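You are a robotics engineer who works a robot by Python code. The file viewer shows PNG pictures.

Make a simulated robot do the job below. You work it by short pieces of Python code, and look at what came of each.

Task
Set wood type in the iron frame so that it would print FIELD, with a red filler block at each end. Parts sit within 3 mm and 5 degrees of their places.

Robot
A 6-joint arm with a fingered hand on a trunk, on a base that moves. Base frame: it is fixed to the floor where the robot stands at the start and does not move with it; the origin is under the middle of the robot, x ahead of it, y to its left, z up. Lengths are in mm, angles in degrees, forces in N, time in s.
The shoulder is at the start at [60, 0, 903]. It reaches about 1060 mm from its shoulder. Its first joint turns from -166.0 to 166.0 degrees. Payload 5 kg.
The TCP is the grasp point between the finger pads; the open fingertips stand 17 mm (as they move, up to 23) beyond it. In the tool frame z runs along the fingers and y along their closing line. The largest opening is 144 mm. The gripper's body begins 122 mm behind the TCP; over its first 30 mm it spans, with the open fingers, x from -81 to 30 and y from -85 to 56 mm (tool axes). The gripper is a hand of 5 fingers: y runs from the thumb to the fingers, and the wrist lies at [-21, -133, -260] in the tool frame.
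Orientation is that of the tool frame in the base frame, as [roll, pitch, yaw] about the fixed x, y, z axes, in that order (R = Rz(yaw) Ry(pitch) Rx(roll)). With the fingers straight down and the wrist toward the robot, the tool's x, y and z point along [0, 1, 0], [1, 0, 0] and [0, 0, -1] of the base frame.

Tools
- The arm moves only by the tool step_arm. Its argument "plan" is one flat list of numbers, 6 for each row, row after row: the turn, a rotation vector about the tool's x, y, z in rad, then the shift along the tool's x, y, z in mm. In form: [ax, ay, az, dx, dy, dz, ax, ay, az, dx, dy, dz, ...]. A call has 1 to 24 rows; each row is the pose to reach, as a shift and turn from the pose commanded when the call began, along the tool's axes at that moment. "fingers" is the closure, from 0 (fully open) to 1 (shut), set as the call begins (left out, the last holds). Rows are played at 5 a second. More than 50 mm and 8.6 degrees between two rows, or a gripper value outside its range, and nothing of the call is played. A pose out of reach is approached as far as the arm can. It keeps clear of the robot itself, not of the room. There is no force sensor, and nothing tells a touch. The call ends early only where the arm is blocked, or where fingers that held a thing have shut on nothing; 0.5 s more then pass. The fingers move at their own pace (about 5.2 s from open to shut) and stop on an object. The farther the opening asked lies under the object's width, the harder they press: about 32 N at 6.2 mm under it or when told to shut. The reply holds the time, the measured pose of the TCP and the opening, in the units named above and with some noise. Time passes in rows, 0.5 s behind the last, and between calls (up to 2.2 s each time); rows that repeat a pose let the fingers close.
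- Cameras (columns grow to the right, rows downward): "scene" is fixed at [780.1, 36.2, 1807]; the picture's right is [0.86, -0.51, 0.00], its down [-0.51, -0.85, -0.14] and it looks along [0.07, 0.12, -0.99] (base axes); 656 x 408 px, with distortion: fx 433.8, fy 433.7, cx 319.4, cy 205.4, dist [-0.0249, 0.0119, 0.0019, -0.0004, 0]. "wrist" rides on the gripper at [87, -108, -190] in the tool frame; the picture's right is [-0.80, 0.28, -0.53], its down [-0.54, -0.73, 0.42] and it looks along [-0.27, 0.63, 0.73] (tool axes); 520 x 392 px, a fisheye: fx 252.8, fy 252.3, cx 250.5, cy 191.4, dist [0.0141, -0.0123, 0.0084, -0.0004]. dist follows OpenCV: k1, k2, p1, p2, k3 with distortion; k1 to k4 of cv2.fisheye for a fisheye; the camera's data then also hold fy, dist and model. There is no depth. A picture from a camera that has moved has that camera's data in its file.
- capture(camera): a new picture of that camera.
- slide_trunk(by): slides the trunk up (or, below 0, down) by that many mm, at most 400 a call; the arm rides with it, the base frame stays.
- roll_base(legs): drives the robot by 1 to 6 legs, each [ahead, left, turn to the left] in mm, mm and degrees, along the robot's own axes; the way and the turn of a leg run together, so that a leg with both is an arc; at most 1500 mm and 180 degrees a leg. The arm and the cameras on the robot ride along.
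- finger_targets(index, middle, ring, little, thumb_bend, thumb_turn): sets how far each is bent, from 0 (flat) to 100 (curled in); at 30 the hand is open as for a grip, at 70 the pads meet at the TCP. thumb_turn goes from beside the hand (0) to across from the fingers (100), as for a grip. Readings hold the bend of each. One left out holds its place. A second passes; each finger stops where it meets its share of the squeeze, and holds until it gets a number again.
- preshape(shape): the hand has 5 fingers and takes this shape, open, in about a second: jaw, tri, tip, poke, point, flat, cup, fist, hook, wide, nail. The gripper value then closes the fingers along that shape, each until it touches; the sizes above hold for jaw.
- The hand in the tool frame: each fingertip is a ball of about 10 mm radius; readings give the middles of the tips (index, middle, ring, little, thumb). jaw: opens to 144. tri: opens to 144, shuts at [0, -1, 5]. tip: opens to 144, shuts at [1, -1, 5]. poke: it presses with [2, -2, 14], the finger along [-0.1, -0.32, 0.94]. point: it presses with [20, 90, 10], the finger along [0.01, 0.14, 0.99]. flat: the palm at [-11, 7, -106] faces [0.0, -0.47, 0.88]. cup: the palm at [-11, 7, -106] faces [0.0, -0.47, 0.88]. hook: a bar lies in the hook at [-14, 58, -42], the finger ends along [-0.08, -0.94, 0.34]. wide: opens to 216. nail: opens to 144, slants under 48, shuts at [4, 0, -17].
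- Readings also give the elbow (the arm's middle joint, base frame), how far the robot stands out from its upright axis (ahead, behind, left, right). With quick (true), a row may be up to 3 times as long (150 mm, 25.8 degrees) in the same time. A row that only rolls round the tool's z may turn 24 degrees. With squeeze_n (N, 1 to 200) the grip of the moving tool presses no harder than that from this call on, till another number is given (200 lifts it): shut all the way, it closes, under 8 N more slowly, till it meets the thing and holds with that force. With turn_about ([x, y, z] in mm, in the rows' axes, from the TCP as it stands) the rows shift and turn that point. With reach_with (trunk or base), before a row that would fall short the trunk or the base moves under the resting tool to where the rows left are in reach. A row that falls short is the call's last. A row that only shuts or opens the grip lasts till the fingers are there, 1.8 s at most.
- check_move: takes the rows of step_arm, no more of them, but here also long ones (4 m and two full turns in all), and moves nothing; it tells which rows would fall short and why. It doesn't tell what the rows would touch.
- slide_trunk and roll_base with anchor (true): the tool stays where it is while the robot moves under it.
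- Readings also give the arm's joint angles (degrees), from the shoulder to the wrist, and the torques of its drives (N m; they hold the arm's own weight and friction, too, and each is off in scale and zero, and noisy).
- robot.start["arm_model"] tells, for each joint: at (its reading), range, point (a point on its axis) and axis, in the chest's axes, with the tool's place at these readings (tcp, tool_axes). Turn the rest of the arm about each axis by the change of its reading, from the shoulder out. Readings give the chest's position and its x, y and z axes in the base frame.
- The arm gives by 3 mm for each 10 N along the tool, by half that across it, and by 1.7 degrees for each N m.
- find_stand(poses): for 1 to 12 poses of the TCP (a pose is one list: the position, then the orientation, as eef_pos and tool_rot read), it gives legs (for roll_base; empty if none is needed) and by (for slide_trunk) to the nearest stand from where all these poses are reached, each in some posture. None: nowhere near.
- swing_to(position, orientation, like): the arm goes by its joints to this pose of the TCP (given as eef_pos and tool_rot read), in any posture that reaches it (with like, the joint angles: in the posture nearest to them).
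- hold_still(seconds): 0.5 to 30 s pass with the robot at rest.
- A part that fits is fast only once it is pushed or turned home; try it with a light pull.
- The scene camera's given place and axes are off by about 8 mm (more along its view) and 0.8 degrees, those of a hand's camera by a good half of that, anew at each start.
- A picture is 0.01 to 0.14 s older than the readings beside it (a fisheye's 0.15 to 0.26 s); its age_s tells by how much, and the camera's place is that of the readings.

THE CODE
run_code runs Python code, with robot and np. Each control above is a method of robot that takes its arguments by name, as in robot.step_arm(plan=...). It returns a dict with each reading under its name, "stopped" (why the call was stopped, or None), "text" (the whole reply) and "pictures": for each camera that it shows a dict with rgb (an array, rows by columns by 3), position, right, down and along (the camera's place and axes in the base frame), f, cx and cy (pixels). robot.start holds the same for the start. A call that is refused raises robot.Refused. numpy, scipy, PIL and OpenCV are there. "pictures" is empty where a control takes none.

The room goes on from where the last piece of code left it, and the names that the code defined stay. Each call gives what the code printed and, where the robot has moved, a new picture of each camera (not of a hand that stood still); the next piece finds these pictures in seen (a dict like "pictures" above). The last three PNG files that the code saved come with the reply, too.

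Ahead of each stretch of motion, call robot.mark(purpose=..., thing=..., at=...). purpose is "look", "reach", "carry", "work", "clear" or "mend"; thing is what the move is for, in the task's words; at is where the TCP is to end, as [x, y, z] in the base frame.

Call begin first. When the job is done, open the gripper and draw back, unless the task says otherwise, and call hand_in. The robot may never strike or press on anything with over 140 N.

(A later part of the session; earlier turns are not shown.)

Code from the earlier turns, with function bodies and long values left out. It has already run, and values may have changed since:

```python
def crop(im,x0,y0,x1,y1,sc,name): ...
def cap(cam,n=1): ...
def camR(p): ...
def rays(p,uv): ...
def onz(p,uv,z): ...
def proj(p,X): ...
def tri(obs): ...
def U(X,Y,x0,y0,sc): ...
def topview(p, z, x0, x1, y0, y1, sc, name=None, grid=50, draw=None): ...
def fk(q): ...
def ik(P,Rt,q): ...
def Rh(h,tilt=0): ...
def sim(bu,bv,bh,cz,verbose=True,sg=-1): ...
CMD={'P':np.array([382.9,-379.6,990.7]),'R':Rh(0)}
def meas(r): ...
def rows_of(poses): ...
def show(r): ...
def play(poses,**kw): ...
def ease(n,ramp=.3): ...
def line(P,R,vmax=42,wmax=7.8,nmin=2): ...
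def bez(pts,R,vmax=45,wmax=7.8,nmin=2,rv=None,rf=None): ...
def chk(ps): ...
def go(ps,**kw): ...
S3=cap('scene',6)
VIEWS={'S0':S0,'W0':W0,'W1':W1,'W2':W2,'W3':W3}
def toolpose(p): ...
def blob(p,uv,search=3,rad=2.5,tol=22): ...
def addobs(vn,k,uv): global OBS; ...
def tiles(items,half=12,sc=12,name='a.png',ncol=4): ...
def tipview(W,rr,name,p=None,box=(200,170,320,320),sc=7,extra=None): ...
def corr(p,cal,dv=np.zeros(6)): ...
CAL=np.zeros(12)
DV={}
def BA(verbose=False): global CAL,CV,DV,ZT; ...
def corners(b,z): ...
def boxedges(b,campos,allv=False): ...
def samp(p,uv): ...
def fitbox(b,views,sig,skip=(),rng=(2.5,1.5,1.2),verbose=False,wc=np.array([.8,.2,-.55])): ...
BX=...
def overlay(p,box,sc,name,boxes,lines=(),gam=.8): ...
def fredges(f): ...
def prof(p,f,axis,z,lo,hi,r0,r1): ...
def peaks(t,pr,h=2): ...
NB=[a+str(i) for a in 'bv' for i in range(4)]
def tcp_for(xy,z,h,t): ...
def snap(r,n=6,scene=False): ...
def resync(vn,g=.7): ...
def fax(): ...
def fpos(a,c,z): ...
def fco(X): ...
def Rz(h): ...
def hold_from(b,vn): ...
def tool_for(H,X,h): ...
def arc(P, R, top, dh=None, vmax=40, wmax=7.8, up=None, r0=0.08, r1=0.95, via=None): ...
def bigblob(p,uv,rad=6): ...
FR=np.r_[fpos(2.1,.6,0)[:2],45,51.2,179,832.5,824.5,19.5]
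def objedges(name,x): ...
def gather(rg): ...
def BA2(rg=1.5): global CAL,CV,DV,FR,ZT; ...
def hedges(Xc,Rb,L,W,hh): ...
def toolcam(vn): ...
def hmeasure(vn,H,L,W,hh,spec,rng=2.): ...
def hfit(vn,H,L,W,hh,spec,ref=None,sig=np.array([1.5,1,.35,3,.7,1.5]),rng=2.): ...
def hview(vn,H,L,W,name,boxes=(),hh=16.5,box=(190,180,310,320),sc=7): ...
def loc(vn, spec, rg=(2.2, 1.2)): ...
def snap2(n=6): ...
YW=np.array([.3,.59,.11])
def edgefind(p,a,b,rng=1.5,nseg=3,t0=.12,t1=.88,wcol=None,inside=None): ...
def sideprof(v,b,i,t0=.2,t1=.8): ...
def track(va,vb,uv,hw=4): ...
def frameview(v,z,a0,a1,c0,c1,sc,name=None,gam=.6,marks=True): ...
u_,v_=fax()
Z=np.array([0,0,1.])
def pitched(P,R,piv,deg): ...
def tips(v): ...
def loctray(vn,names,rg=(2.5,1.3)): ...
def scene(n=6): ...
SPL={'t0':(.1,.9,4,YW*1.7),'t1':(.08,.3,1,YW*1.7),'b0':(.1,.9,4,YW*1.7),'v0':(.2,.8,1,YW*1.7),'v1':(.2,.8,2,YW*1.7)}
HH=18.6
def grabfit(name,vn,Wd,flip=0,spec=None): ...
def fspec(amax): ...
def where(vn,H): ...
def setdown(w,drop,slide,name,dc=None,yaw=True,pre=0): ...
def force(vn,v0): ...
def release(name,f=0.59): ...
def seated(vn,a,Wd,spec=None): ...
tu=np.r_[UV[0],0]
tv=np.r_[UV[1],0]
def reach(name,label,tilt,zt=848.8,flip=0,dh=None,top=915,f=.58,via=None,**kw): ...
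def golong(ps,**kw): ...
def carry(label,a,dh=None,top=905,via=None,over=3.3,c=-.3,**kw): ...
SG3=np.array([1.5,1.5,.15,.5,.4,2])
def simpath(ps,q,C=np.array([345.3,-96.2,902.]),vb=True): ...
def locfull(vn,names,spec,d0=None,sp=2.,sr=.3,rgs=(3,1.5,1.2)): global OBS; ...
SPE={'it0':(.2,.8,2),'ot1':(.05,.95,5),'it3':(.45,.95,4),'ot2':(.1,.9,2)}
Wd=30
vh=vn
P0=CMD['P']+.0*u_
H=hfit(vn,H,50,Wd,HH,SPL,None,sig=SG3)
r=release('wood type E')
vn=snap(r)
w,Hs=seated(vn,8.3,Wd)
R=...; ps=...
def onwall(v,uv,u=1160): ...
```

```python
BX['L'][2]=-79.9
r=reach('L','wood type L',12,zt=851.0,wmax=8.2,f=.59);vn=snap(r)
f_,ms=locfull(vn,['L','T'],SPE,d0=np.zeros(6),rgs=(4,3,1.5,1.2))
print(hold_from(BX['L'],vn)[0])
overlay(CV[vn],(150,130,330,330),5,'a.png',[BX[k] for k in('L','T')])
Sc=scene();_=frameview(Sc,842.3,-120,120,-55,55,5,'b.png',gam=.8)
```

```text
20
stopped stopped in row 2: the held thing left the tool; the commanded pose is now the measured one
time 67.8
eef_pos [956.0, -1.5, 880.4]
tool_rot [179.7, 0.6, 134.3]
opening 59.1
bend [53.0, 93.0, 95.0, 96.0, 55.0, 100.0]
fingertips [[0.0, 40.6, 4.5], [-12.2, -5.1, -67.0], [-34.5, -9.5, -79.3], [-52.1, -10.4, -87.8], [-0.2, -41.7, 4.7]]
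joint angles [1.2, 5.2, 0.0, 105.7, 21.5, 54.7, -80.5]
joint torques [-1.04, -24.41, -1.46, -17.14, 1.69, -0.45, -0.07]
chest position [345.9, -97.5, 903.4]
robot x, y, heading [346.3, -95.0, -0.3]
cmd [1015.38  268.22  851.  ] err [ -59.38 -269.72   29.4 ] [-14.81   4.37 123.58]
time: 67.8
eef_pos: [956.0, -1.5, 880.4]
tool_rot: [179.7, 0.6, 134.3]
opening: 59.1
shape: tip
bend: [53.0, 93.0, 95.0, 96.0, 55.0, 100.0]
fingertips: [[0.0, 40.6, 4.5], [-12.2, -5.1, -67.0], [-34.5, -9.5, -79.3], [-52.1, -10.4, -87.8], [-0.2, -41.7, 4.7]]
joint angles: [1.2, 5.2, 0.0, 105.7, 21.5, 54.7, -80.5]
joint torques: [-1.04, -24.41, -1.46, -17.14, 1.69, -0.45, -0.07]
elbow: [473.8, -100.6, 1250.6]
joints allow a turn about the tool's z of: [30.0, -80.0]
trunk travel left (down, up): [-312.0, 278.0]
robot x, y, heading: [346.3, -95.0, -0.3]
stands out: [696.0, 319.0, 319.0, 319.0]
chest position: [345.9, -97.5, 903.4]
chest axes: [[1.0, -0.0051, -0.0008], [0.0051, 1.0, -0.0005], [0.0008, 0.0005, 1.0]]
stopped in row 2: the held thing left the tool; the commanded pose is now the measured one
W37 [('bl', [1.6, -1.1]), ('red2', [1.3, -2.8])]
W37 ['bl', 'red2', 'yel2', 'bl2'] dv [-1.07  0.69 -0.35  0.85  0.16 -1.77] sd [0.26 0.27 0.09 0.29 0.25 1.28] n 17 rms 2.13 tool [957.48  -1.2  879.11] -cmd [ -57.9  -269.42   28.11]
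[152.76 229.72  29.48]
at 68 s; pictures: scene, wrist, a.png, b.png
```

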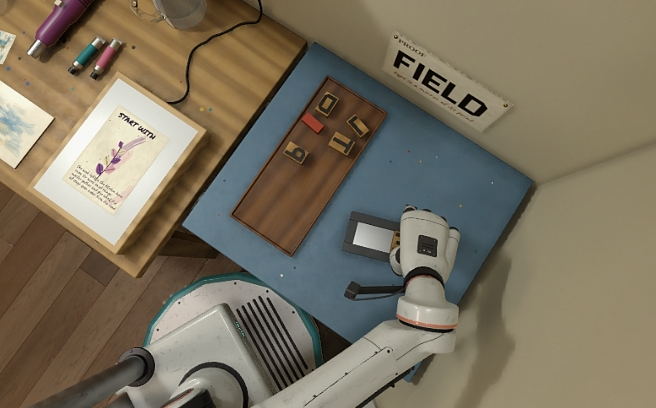

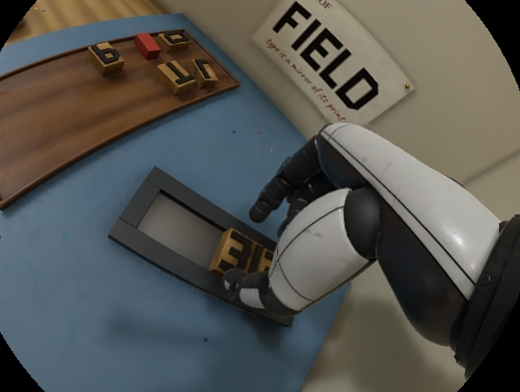

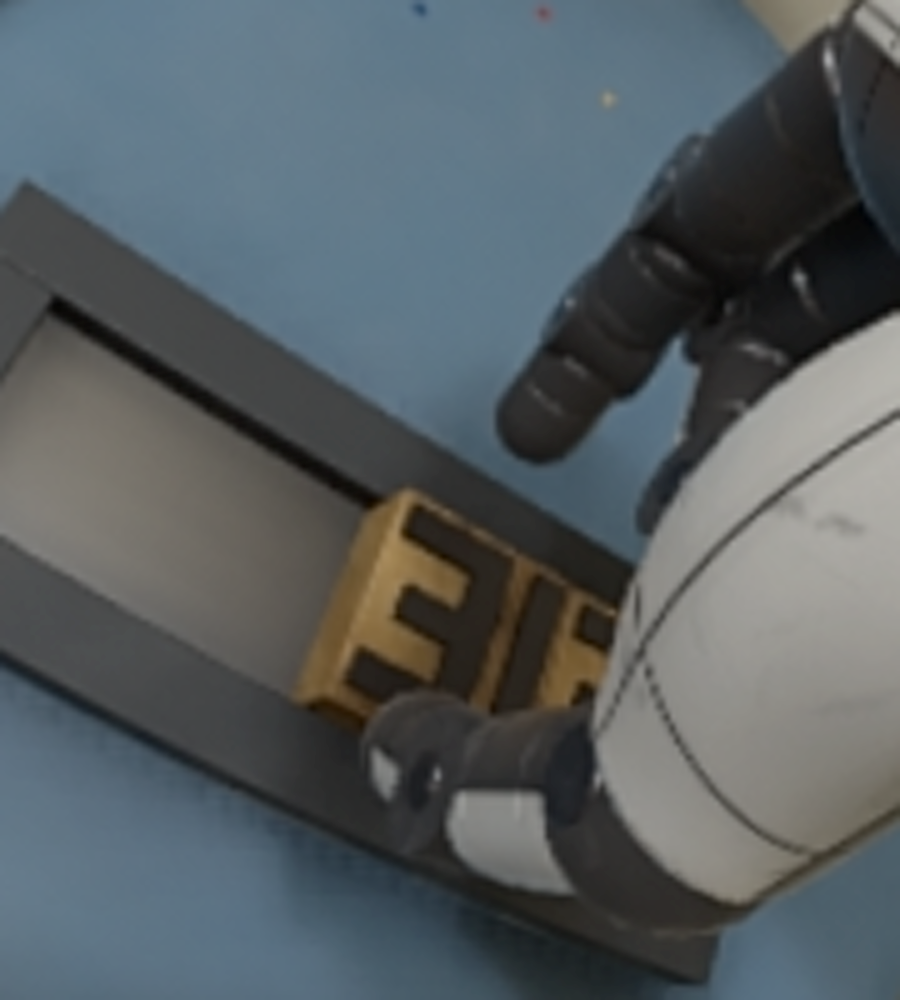

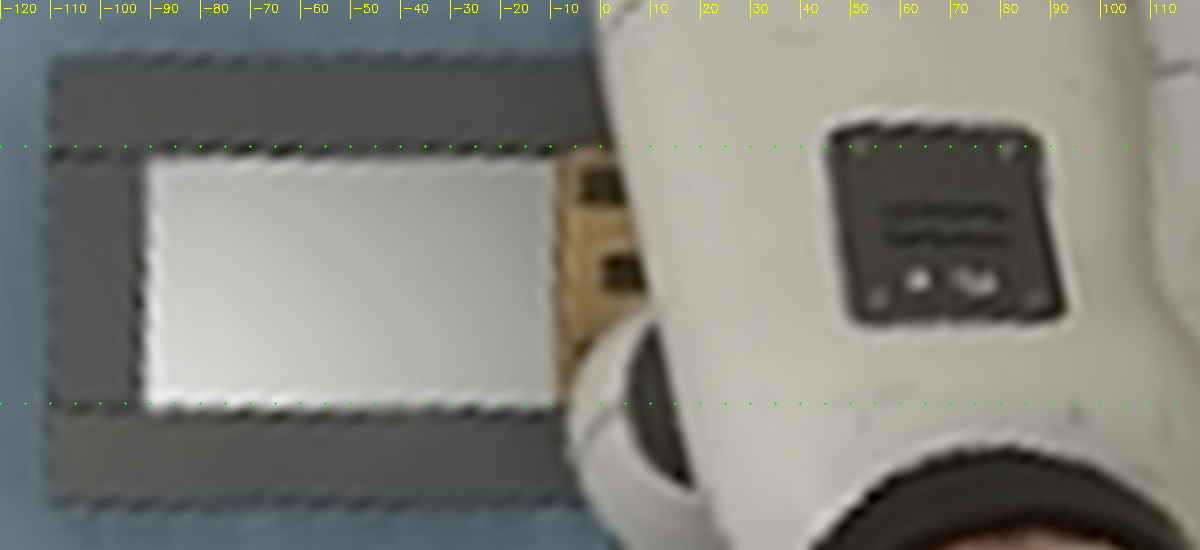

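```python
CMD['P'],CMD['R']=VIEWS['W37']['tp'][0].copy(),VIEWS['W37']['tp'][1].copy();print(CMD['P'],toolpose(VIEWS['W37'])[0])
_play=play
def play(poses,**kw):
    r=_play(poses,**kw)
    if r['stopped'] or 'out of reach' in r['text']:
        CMD['P'],CMD['R']=meas(r);raise RuntimeError('stopped: '+str(r['stopped']))
    return r
P,R=tcp_for(BX['L'][:2],0,BX['L'][2],12);P[2]=866
ps=arc(P,R,903,vmax=46,wmax=8.2,r0=.02,r1=.98);print(len(ps),[np.round(p[0]) for p in ps[-5:]])
robot.mark(purpose='reach',thing='wood type L',at=[P[0],P[1],850])
r=go(ps);vn=snap(r)
f_,ms=locfull(vn,['L','T'],SPE,d0=np.zeros(6),rgs=(4,3,1.5,1.2))
print(hold_from(BX['L'],vn)[0])
overlay(CV[vn],(150,130,330,330),5,'a.png',[BX[k] for k in('L','T')])
Sc=scene();_=frameview(Sc,842.3,-120,120,-55,55,5,'b.png',gam=.8)
```

```text
[956.63  -1.35 880.89] [957.26  -1.21 881.37]
19 [array([1005.,  221.,  897.]), array([1008.,  236.,  895.]), array([1012.,  254.,  890.]), array([1015.,  268.,  876.]), array([1015.,  268.,  866.])]
stopped None
time 72.7
eef_pos [1015.4, 267.4, 865.7]
tool_rot [179.8, -11.8, 10.2]
opening 59.1
bend [53.0, 93.0, 95.0, 96.0, 54.0, 100.0]
fingertips [[0.0, 40.6, 4.5], [-12.2, -5.1, -67.0], [-34.5, -9.5, -79.3], [-52.1, -10.4, -87.8], [0.7, -41.1, 6.0]]
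joint angles [-43.5, 49.0, 0.0, 44.8, -78.7, 121.3, 83.9]
joint torques [-1.13, -39.07, -1.48, -15.49, -2.5, -1.28, -0.09]
chest position [345.4, -95.4, 903.0]
robot x, y, heading [346.3, -95.0, -0.3]
cmd [1015.38  268.22  866.  ] err [ 0.02 -0.82 -0.3 ] [-0.23  0.16  0.06]
W38 [('yel', [0.7, 0.1]), ('wh2', [0.8, 0.4]), ('red', [1.2, 0.3]), ('red2', [1.4, 0.0]), ('yel2', [1.2, 0.2]), ('wh3', [1.3, 0.0]), ('bl2', [1.1, 0.1]), ('grn', [0.6, 0.1]), ('grn2', [1.2, 0.3])]
W38 ['yel', 'wh2', 'red2', 'yel2', 'wh3', 'bl2', 'grn', 'grn2'] dv [ 0.04 -0.11 -0.03  1.38  1.24  0.06] sd [0.12 0.19 0.07 0.28 0.79 1.08] n 7 rms 0.49 tool [1016.18  268.55  865.79] -cmd [ 0.8   0.33 -0.21]
[-4.48  0.89 21.62]
at 73 s; pictures: scene, wrist, a.png, b.png
```

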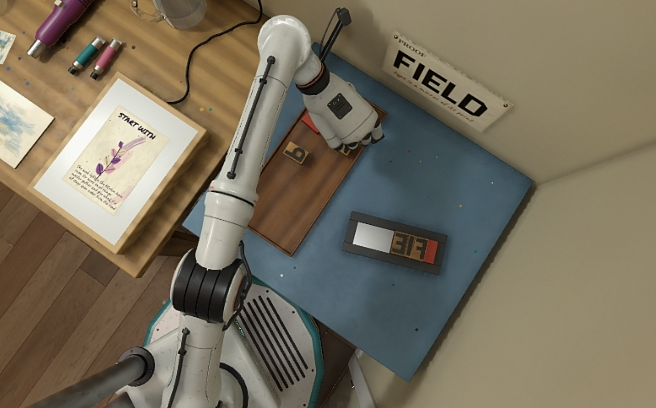

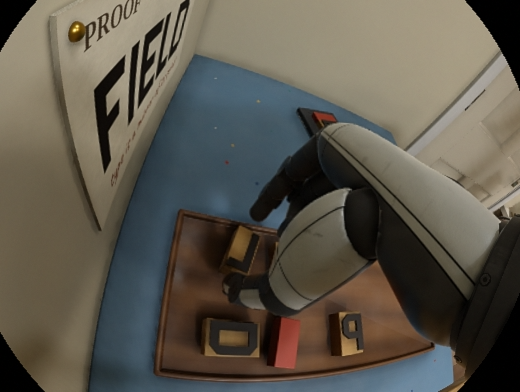

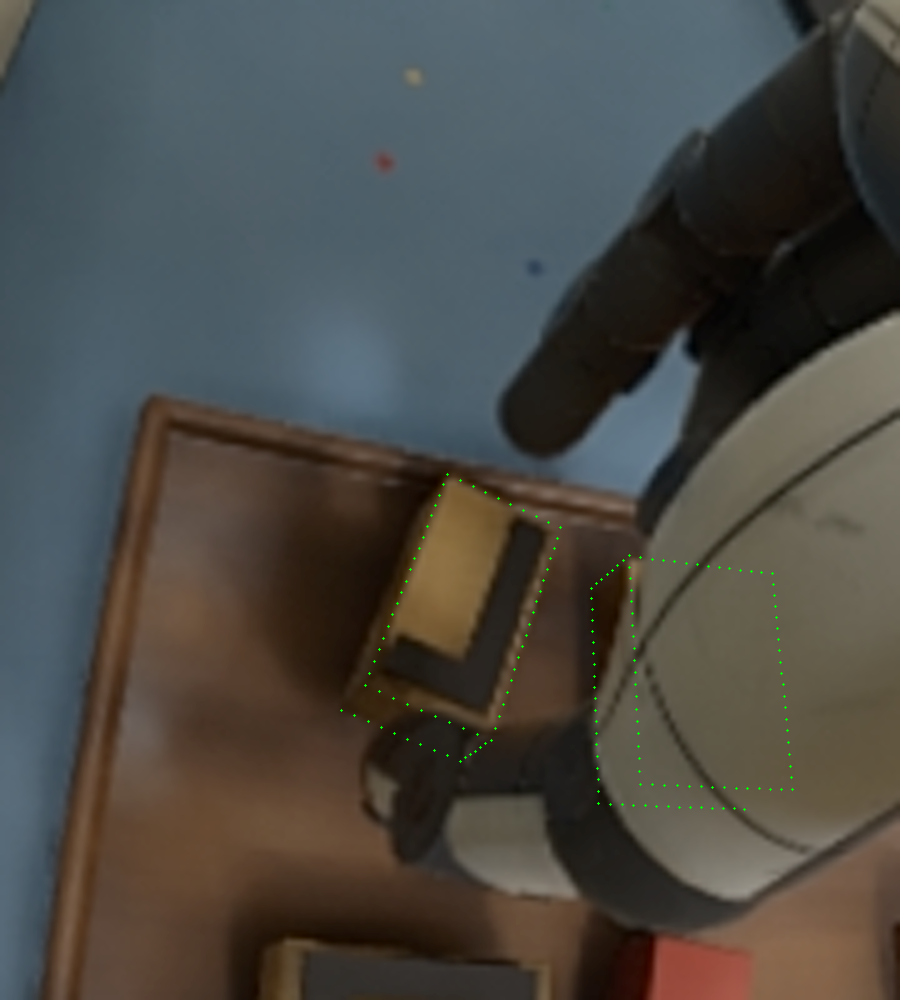

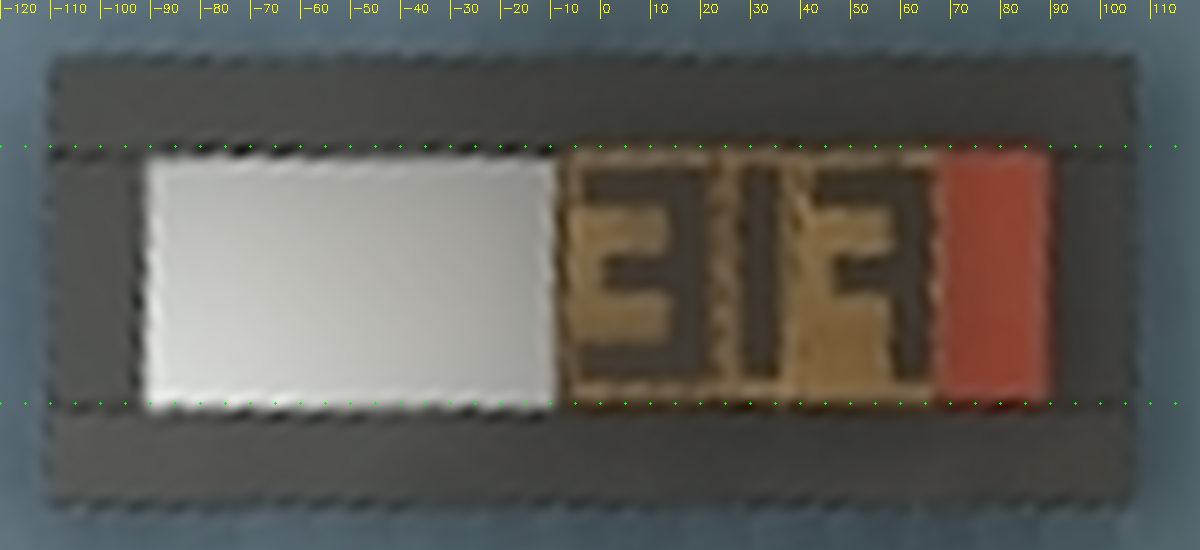

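```python
BX['D'][4]=34.8
f_,ms=locfull(vn,['L','D','f2','P'],{},rgs=(2,1.5,1.2));dz=CV[vn]['tool'][0][2]-849.8;v0=vn
P=CMD['P']-dz*Z-.5*CMD['R'][:,0]*[1,1,0]
robot.mark(purpose='reach',thing='wood type L',at=list(P))
r=go(line(P,CMD['R'],vmax=7));vn=snap(r);f_,ms=locfull(vn,['L','D','f2','P'],{},d0=DV[v0],rgs=(3,1.5,1.2))
print(hold_from(BX['L'],vn)[0]);vL=vn
overlay(CV[vn],(150,180,380,392),5,'a.png',[BX[k] for k in('L','D','f2','P')])
```

```text
W38 ['yel', 'wh2', 'red2', 'yel2', 'wh3', 'bl2', 'grn', 'grn2'] dv [0.   0.14 0.03 1.47 0.94 0.19] sd [0.12 0.18 0.06 0.25 0.28 0.44] n 26 rms 0.67 tool [1016.27  268.25  865.92] -cmd [ 0.89  0.03 -0.08]
stopped None
time 73.8
eef_pos [1014.9, 268.0, 851.8]
tool_rot [179.8, -11.8, 10.2]
opening 59.1
bend [53.0, 93.0, 95.0, 96.0, 54.0, 100.0]
fingertips [[0.0, 40.6, 4.5], [-12.2, -5.1, -67.0], [-34.5, -9.5, -79.3], [-52.1, -10.4, -87.8], [0.7, -41.1, 6.0]]
joint angles [-43.6, 49.1, 0.0, 46.7, -77.2, 118.9, 86.5]
joint torques [-1.74, -39.77, -1.32, -15.07, -2.41, -1.37, -0.03]
chest position [345.5, -95.3, 903.0]
robot x, y, heading [346.3, -95.0, -0.3]
cmd [1014.9   268.14  849.88] err [ 0.   -0.14  1.92] [-0.23  0.16  0.06]
W39 [('yel', [0.3, 1.2]), ('wh2', [0.6, 1.5]), ('red', [0.1, 0.1]), ('red2', [0.8, 1.1]), ('yel2', [0.4, 1.0]), ('wh3', [1.0, 1.1]), ('bl2', [0.2, 0.9]), ('grn', [0.1, 1.1]), ('grn2', [0.3, 0.8])]
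W39 ['yel', 'wh2', 'red2', 'yel2', 'wh3', 'bl2', 'grn', 'grn2'] dv [-0.06  0.12  0.04  1.07  1.49  2.6 ] sd [0.11 0.17 0.06 0.22 0.26 0.4 ] n 26 rms 0.7 tool [1016.12  269.05  853.7 ] -cmd [1.22 0.91 3.82]
[-1.98  1.43  9.8 ]
at 74 s; pictures: scene, wrist, a.png
```

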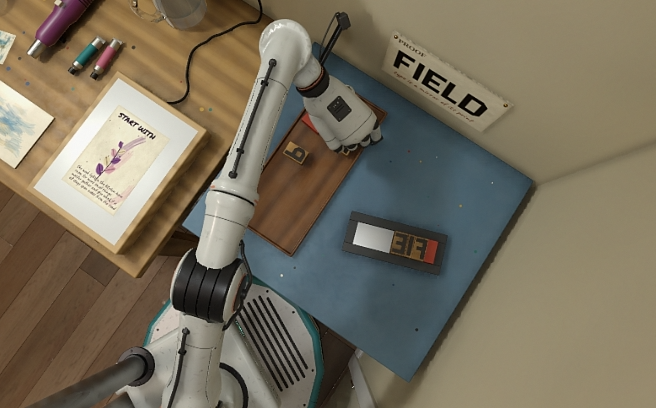

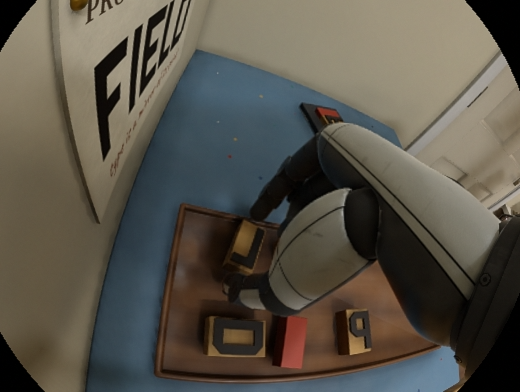

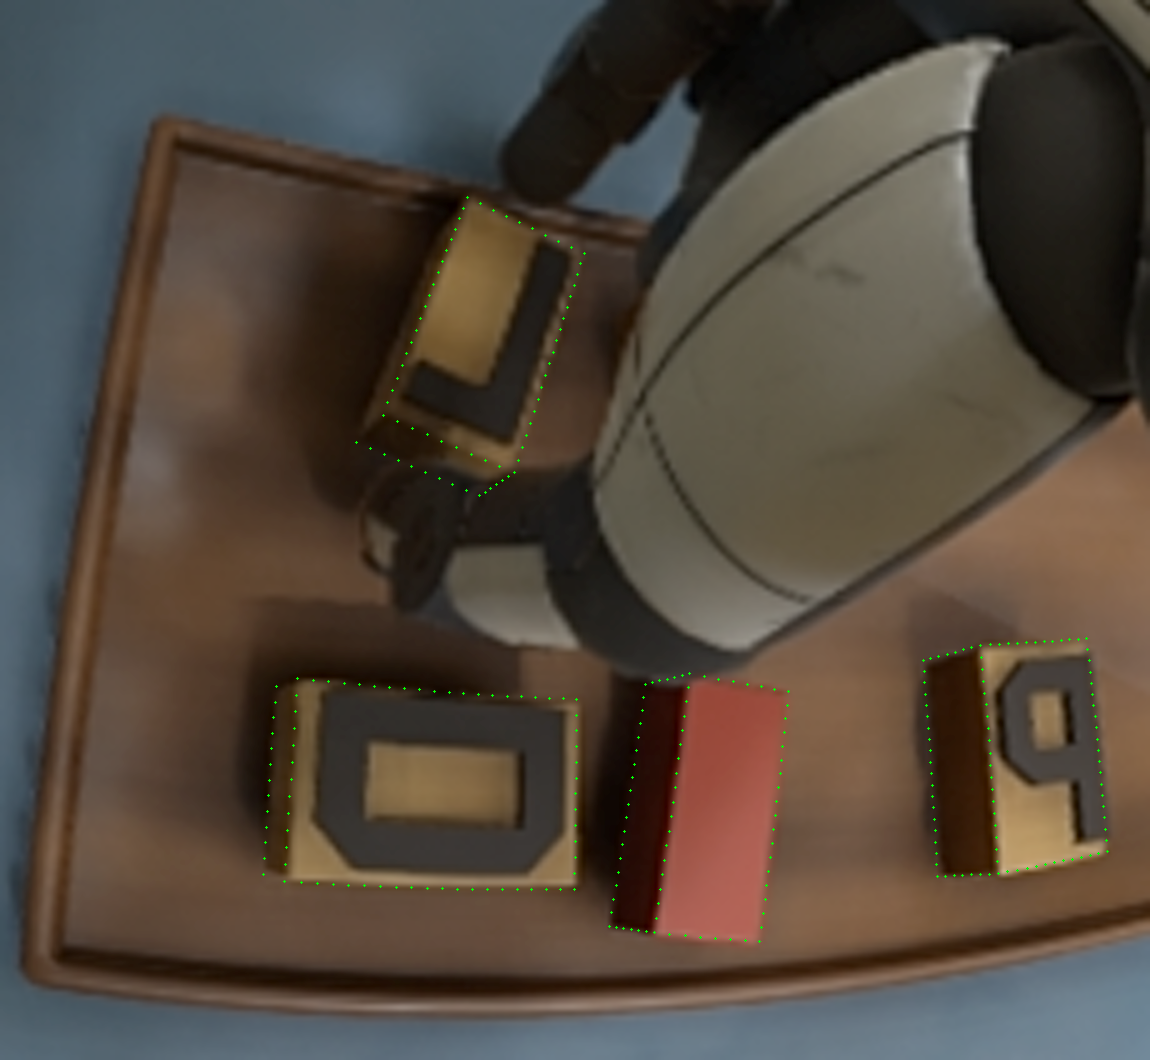

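```python
P=CMD['P']-1.3*Z-.6*CMD['R'][:,0]*[1,1,0]+.4*CMD['R'][:,1];R=CMD['R']
robot.mark(purpose='reach',thing='wood type L',at=list(P))
r=play([(P,R)]*4,fingers=1.0,squeeze_n=10);vn=snap(r);f_,ms=locfull(vn,['D','f2','P'],{},d0=DV[v0],rgs=(3,1.5,1.2))
Wd=26;Hp=hold_from(BX['L'],vn);print(Hp[0])
SPL2=dict(SPL);SPL2['t3']=(.5,.92,2,YW*1.7);SPL2['t1']=(.08,.5,2,YW*1.7)
H=hfit(vn,Hp,50,Wd,HH,SPL2,None,sig=np.array([1.5,1.5,.1,.2,.2,2]),rng=2.);print(H[0]);hview(vn,H,50,Wd,'a.png',hh=HH);vL=vn
```

```text
stopped None
time 75.1
eef_pos [1015.1, 267.8, 849.5]
tool_rot [179.8, -11.8, 10.2]
opening 47.1
bend [56.0, 96.0, 98.0, 99.0, 58.0, 100.0]
fingertips [[0.4, 33.9, 3.8], [-12.6, -5.3, -73.9], [-35.0, -9.3, -83.5], [-51.2, -10.7, -92.9], [-0.6, -32.5, 4.8]]
joint angles [-43.6, 48.7, 0.0, 47.5, -76.8, 118.4, 87.1]
joint torques [-1.43, -39.68, -1.37, -15.46, -2.5, -1.23, -0.06]
chest position [345.4, -95.3, 902.9]
robot x, y, heading [346.3, -95.0, -0.3]
cmd [1014.39  267.64  848.58] err [0.71 0.16 0.92] [-0.23  0.16  0.06]
W40 [('dk2', [0.0, 0.6]), ('yel', [0.3, 0.7]), ('wh2', [0.4, 0.8]), ('red', [0.4, 0.7]), ('red2', [0.7, 0.8]), ('yel2', [0.6, 0.9]), ('wh3', [1.1, 1.1]), ('bl2', [0.4, 0.8]), ('grn', [0.3, 0.8]), ('grn2', [0.4, 0.8])]
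W40 ['dk2', 'yel', 'wh2', 'red2', 'yel2', 'wh3', 'bl2', 'grn', 'grn2'] dv [0.03 0.07 0.03 1.09 0.54 1.59] sd [0.08 0.12 0.05 0.24 0.24 0.39] n 21 rms 0.68 tool [1015.42  268.22  850.58] -cmd [1.03 0.58 2.  ]
[-0.54  0.78  6.9 ]
W40 shift(len,left,up)/rot [ 1.53 -0.34 -0.    0.18  0.06 -0.58] res [-0.3  0.6  2.1  0.9 -1.6 -1.2 -0.5 -1.   8.9 -0.3 -0.3  2.5 -1.2]
[-0.89  2.31  6.83]
at 75 s; pictures: scene, wrist, a.png
```

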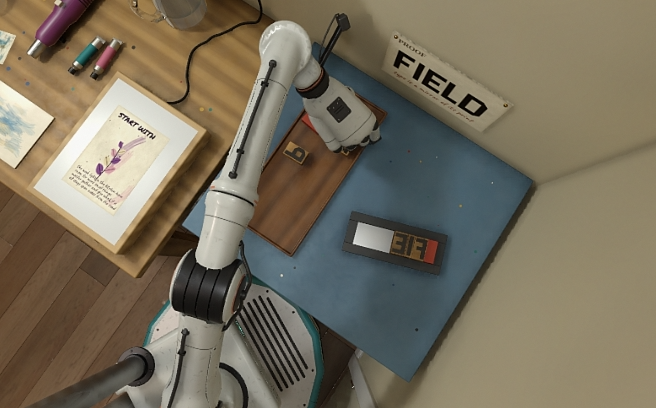

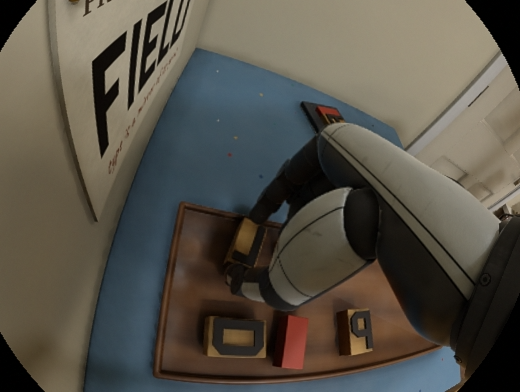

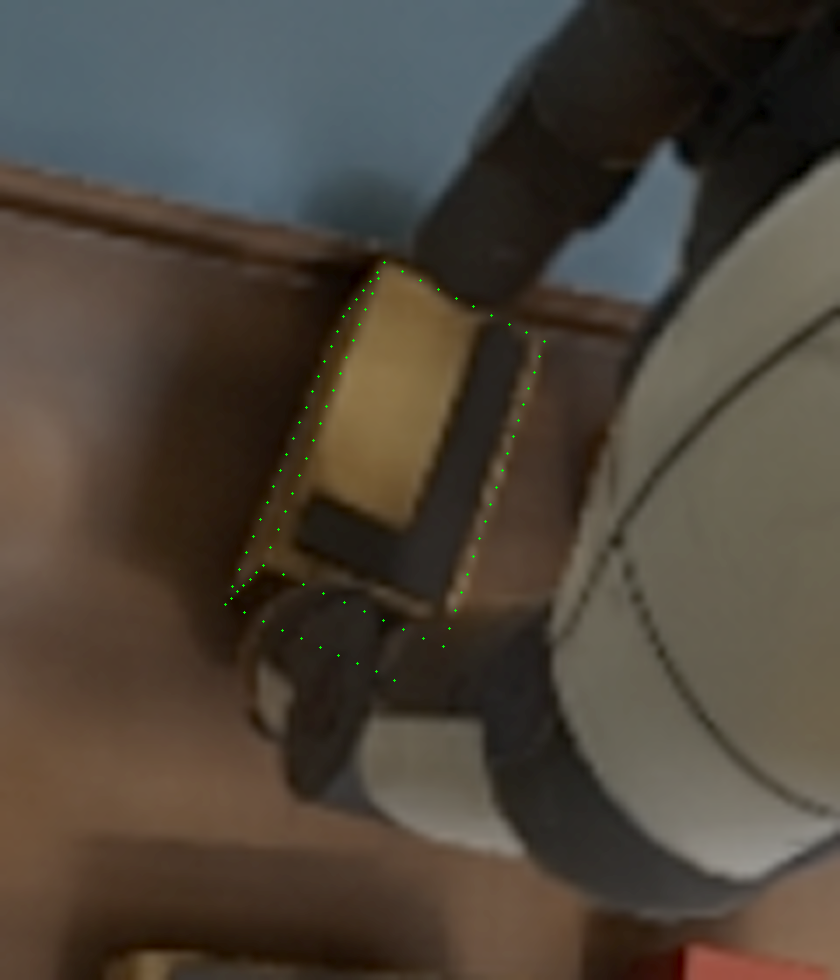

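```python
for k in('D','f2'):
    BX[k],e=fitbox(BX[k],[CV[v] for v in('S0','W39','W40')],np.array([9,9,9,.5,9,.3,5.]),skip=NB,rng=(1.5,1.2));print(k,BX[k],e)
_arc=arc
def arc(*a,**k):
    ps=_arc(*a,**k);P,R=ps[-1]
    return ps[:-1]+[(P+1.5*Z,R),(P,R)]
r=carry('wood type L',-22.8,wmax=8.2,over=3.5);vn=snap(r);vh=vn;loc(vn,fspec(-42))
H=hfit(vn,H,50,Wd,HH,SPL2,None,sig=SG3,rng=2.5);w=where(vn,H);hview(vn,H,50,Wd,'a.png',hh=HH)
```

```text
D [983.11 348.02  26.94  50.12  34.5  843.79 824.9 ] 0.6370329677727962
f2 [932.34 326.98 107.85  49.69  21.67 843.   824.9 ] 0.4102310483664753
21
stopped None
time 79.5
eef_pos [933.6, 13.8, 861.8]
tool_rot [179.7, -11.8, 135.7]
opening 45.4
bend [56.0, 100.0, 100.0, 100.0, 58.0, 100.0]
fingertips [[-0.5, 33.6, 5.9], [-12.2, -3.7, -82.4], [-36.0, -5.6, -93.2], [-51.4, -7.8, -99.9], [-0.8, -32.1, 3.9]]
joint angles [4.1, 9.6, 0.0, 104.5, 25.6, 65.6, -86.0]
joint torques [-2.06, -26.12, -1.38, -16.51, 2.05, 0.56, -0.04]
chest position [344.8, -97.3, 901.7]
robot x, y, heading [346.3, -95.0, -0.3]
cmd [933.49  13.82 861.56] err [ 0.11 -0.02  0.24] [0.25 0.15 0.12]
W41 [('white', [1.9, 0.2]), ('dk1', [1.8, 0.2]), ('bl', [-1.4, -1.0]), ('blue', [0.9, 1.4]), ('red2', [-1.6, 1.3]), ('bl2', [-1.3, 1.3]), ('grn', [-2.4, 0.3]), ('grn3', [0.9, 0.3])]
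W41 dv [-0.04 -0.06  0.01 -0.4  -0.79  4.23] n 32 rms 1.01 tool [933.88  12.93 866.28]
W41 shift(len,left,up)/rot [ 0.67 -0.36 -0.01 -0.22  0.36  1.52] res [-10.6  -0.5  -0.1  -0.    8.5   1.   -0.7  -1.2   3.4  -1.1  -0.8   4.4  -1. ]
top along/across [-21.59   0.08] foot [-21.58   0.01] foot over rail 8.22 roll,pitch,yaw [-0.01  0.2   1.6 ] tool-cmd (far,left,up) [-0.35 -0.9   4.72]
W41 index20/thumb20 over rail [14.31, 13.87]
at 80 s; pictures: scene, wrist, a.png
```

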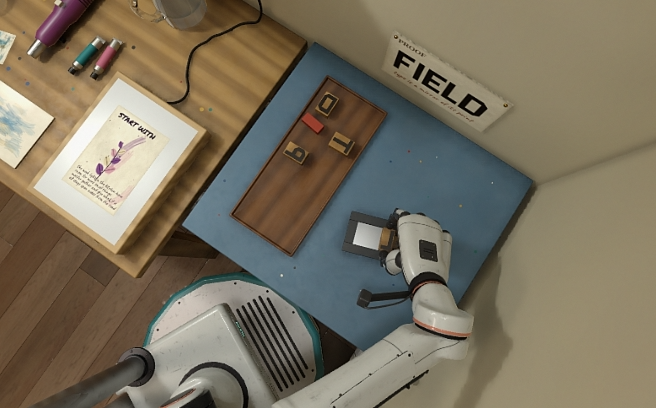

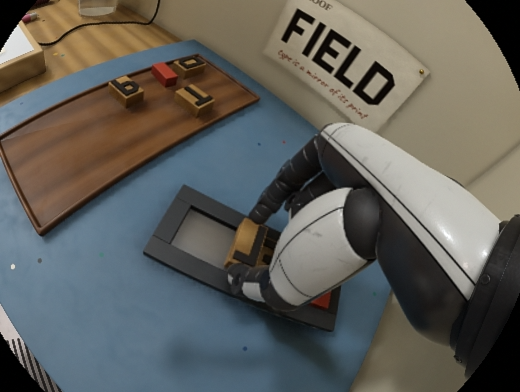

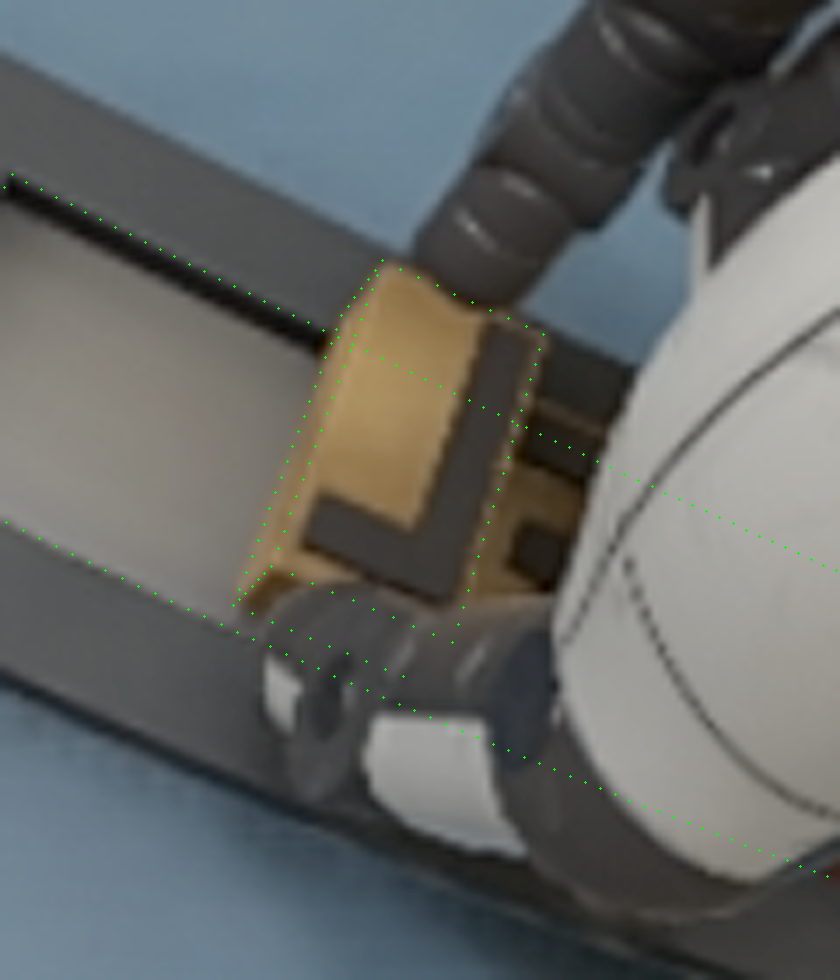

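```python
print(VIEWS['W41']['age_s'])
vn=snap2();print(VIEWS[vn]['age_s'],np.abs(VIEWS[vn]['f32']-VIEWS['W41']['f32']).max())
f_,ms=locfull(vn,['P','T'],fspec(-42),d0=np.zeros(6),sp=3,rgs=(4,2,1.2))
SPL3={'t1':(.08,.3,1,YW*1.7),'t3':(.7,.95,2,YW*1.7),'b0':(.3,.9,3,None),'t0':(.3,.9,3,YW*1.7),'v0':(.2,.8,1,YW*1.7),'v1':(.2,.8,2,YW*1.7)}
H=hfit(vn,H,50,Wd,HH,SPL3,None,sig=SG3,rng=1.5);w=where(vn,H);hview(vn,H,50,Wd,'a.png',hh=HH,box=(205,200,285,290),sc=11)
```

```text
0.208
W42 reading [934.96  13.64 862.3 ] 
0.208 2.6666565
W42 ['white', 'dk1', 'bl', 'blue', 'red2', 'bl2', 'grn', 'grn3'] dv [-0.05 -0.05  0.04 -1.1  -0.8   4.05] sd [0.08 0.08 0.04 0.17 0.15 0.21] n 42 rms 0.8 tool [933.85  12.84 866.35] -cmd [ 0.36 -0.98  4.79]
W42 shift(len,left,up)/rot [ 0.09 -0.23  0.01 -0.41  0.   -0.43] res [ 0.3 -0.3 -0.2  0.8 -2.1 -0.4 -1.5 -0.6  1.6 -1.4 -0.6]
top along/across [-21.34   0.09] foot [-21.21   0.05] foot over rail 8.3 roll,pitch,yaw [-0.41  0.14  1.14] tool-cmd (far,left,up) [-0.43 -0.95  4.79]
W42 index20/thumb20 over rail [14.41, 13.91]
at 80 s; pictures: a.png
```

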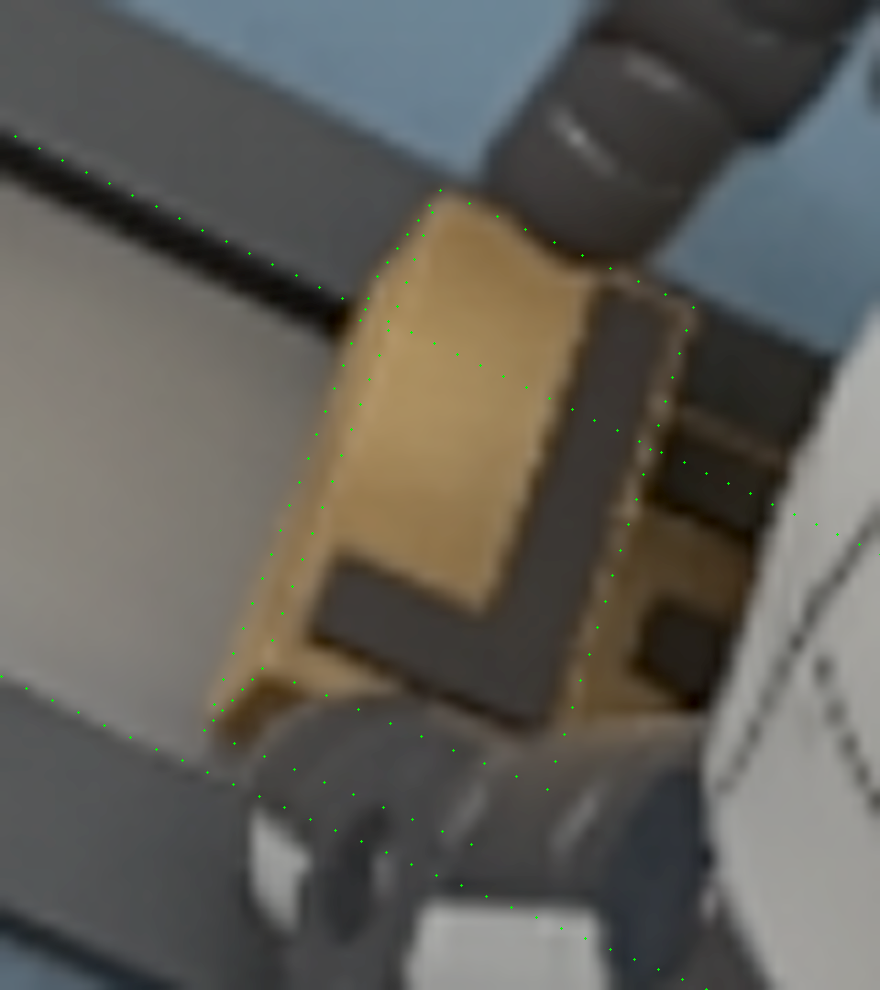

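```python
P0=CMD['P']-.2*u_;R=Rz(-1.0)@CMD['R']
ps=[(P0-1.5*Z,R),(P0-5*Z,R),(P0-8*Z+.5*v_,R),(P0-8.6*Z+2*v_,R),(P0-8.7*Z+2.7*v_,R)]
robot.mark(purpose='carry',thing='wood type L',at=list(ps[-1][0]))
r=go(ps);vn=snap(r);loc(vn,fspec(-42));force(vn,vh)
H=hfit(vn,H,50,Wd,HH,SPL3,None,sig=SG3,rng=1.5);w=where(vn,H)
_=frameview(vn,FR[5],-60,40,-45,50,10,'a.png',gam=.6)
```

```text
stopped None
time 80.8
eef_pos [934.4, 10.7, 854.4]
tool_rot [179.8, -11.9, 134.7]
opening 45.7
bend [56.0, 100.0, 100.0, 100.0, 58.0, 100.0]
fingertips [[-0.5, 33.6, 5.9], [-12.2, -3.7, -82.4], [-36.0, -5.6, -93.2], [-51.4, -7.8, -99.9], [-0.1, -31.5, 4.9]]
joint angles [4.3, 10.1, 0.0, 105.1, 26.5, 64.1, -85.6]
joint torques [-0.76, -26.0, -1.42, -16.95, 1.79, -0.11, -0.12]
chest position [344.7, -97.2, 901.7]
robot x, y, heading [346.3, -94.9, -0.3]
cmd [935.25  11.76 852.86] err [-0.85 -1.06  1.54] [0.25 0.29 0.14]
W43 [('white', [0.4, 1.0]), ('dk1', [0.4, 0.9]), ('bl', [0.9, 0.8]), ('blue', [0.2, 0.1]), ('red2', [0.4, 0.2]), ('bl2', [0.4, 0.1]), ('grn', [0.4, 0.5]), ('grn3', [0.6, 0.8])]
W43 dv [-0.08  0.02 -0.02 -0.35  1.07 -0.06] n 32 rms 1.05 tool [935.03  11.36 855.07]
F far,left,up [0.43 2.48 0.36]
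W43 shift(len,left,up)/rot [ 0.13  0.06  0.01 -0.01 -0.06 -0.03] res [ 0.1  0.2 -1.3 -2.   0.  -1.2 -0.4  1.4 -2.1 -0.4]
top along/across [-19.48  -0.02] foot [-19.36  -0.12] foot over rail -2.98 roll,pitch,yaw [-0.35  0.33  0.11] tool-cmd (far,left,up) [-0.44 -0.13  2.21]
W43 index20/thumb20 over rail [3.0, 2.78]
at 81 s; pictures: scene, wrist, a.png
```

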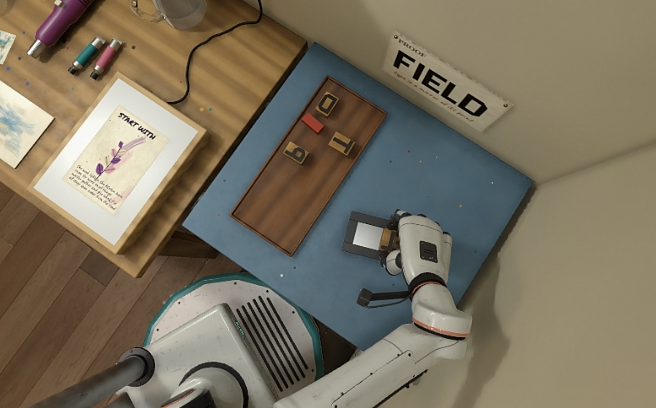

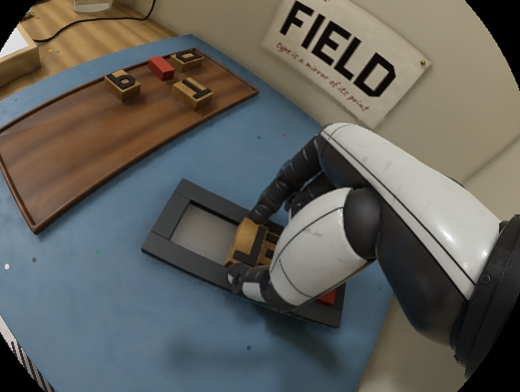

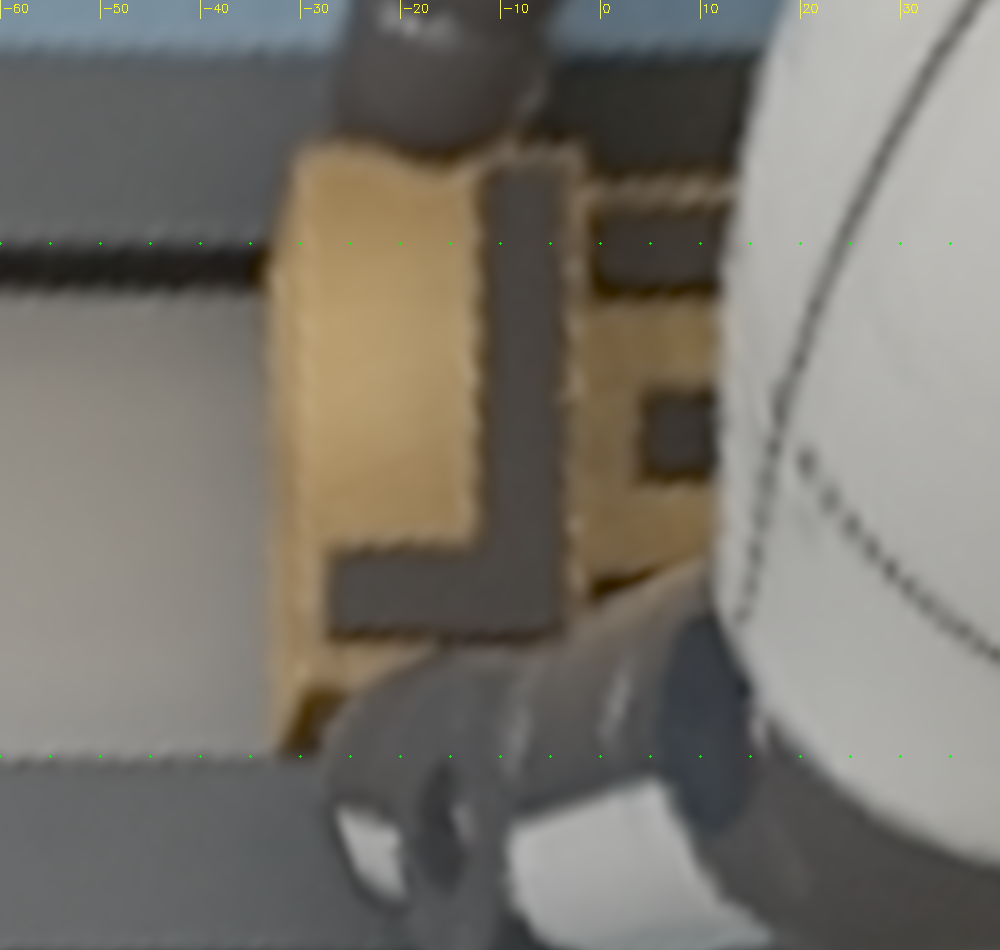

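```python
r=release('wood type L');vn=snap(r);loc(vn,fspec(-42))
w,Hs=seated(vn,-19.4,Wd,SPL3);hview(vn,Hs,50,Wd,'a.png',hh=HH)
```

```text
stopped None
time 82.5
eef_pos [934.8, 10.2, 854.4]
tool_rot [179.8, -11.8, 134.7]
opening 58.2
bend [53.0, 93.0, 96.0, 96.0, 54.0, 100.0]
fingertips [[-0.4, 40.1, 6.8], [-12.3, -4.9, -67.2], [-36.1, -9.8, -81.1], [-51.2, -11.4, -88.3], [-0.2, -40.8, 3.9]]
joint angles [4.3, 10.1, 0.0, 105.1, 26.4, 64.0, -85.6]
joint torques [-1.42, -26.41, -1.43, -16.14, 2.06, 0.54, -0.06]
chest position [344.8, -97.3, 901.7]
robot x, y, heading [346.3, -95.0, -0.3]
cmd [935.25  11.76 852.86] err [-0.45 -1.56  1.54] [0.18 0.22 0.14]
W44 [('white', [-0.2, 0.8]), ('dk1', [-0.2, 0.8]), ('bl', [-0.1, 0.7]), ('blue', [-0.1, 0.2]), ('red2', [-0.3, -0.0]), ('bl2', [-0.4, -0.1]), ('grn', [0.1, 0.5]), ('grn3', [-0.3, 0.7])]
W44 dv [-0.05  0.07 -0.03  0.47  0.58 -0.01] n 32 rms 1.22 tool [936.29  10.38 855.15]
W44 shift(len,left,up)/rot [-0.18 -0.01 -0.   -0.14  0.01  0.74] res [ 0.7 -0.4  0.4 -0.7 -1.3 -0.5  1.8 -0.9 -0.4]
top along/across [-19.4   -0.18] foot [-19.35  -0.18] foot over rail -8.77 roll,pitch,yaw [-0.14  0.01  0.74] tool-cmd (far,left,up) [-0.23 -1.71  2.29]
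W44 index20/thumb20 over rail [3.06, 2.87]
at 82 s; pictures: scene, wrist, a.png
```

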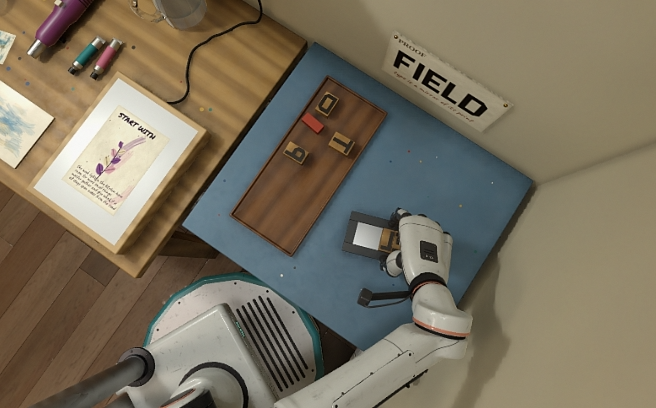

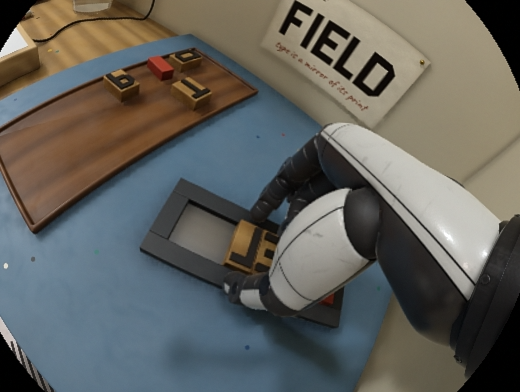

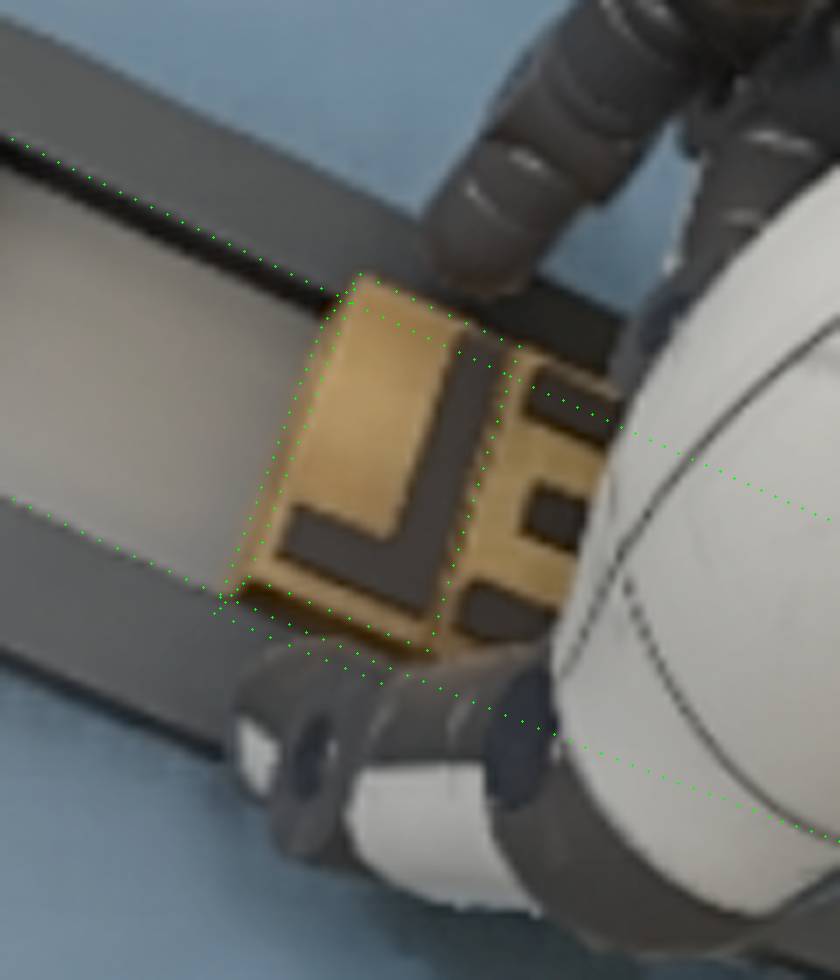

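```python
def arc(*a,**k):
    ps=_arc(*a,**k);P,R=ps[-1]
    return ps[:-1]+[(P+4*Z,R),(P+.7*Z,R),(P,R)]
def reach(name,label,tilt,zt,top=915,**kw):
    P,R=tcp_for(BX[name][:2],0,BX[name][2],tilt);P[2]=zt
    ps=arc(P,R,top,vmax=46,**kw);print(len(ps))
    robot.mark(purpose='reach',thing=label,at=list(P));return golong(ps)
CMD['P']=CMD['P']+np.array([.7,-.5,0])
r=reach('f2','second red filler block',0,849.6);vn=snap(r)
f_,ms=locfull(vn,['f2','T','P'],{},d0=np.zeros(6),rgs=(4,3,1.5,1.2))
print(hold_from(BX['f2'],vn)[0])
overlay(CV[vn],(100,130,330,380),4.5,'a.png',[BX[k] for k in('f2','T','P','D')])
Sc=scene();_=frameview(Sc,842.3,-120,120,-55,55,5,'b.png',gam=.8)
```

```text
16
stopped None
time 86.0
eef_pos [931.5, 326.2, 850.9]
tool_rot [-179.8, 0.0, -162.3]
opening 58.2
bend [53.0, 93.0, 95.0, 96.0, 54.0, 100.0]
fingertips [[-0.4, 40.1, 6.8], [-12.3, -4.9, -67.2], [-35.3, -9.8, -78.5], [-51.1, -12.4, -87.1], [-0.2, -40.8, 3.9]]
joint angles [-27.6, 38.2, 0.0, 63.2, 11.4, 89.5, -115.7]
joint torques [-1.0, -37.23, -1.43, -16.45, 2.34, 1.27, -0.01]
chest position [345.9, -95.4, 902.2]
robot x, y, heading [346.3, -95.0, -0.3]
cmd [931.45 325.85 849.6 ] err [0.05 0.35 1.3 ] [-0.19 -0.06 -0.15]
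W45 [('red', [1.9, 0.1]), ('blue', [1.8, 0.1])]
W45 ['red', 'blue'] dv [-0.07 -0.05  0.02 -0.63 -2.06  1.07] sd [0.26 0.18 0.08 0.25 0.29 0.78] n 14 rms 0.6 tool [930.72 324.55 852.45] -cmd [-0.73 -1.3   2.85]
[-2.28  1.87  9.44]
at 86 s; pictures: scene, wrist, a.png, b.png
```

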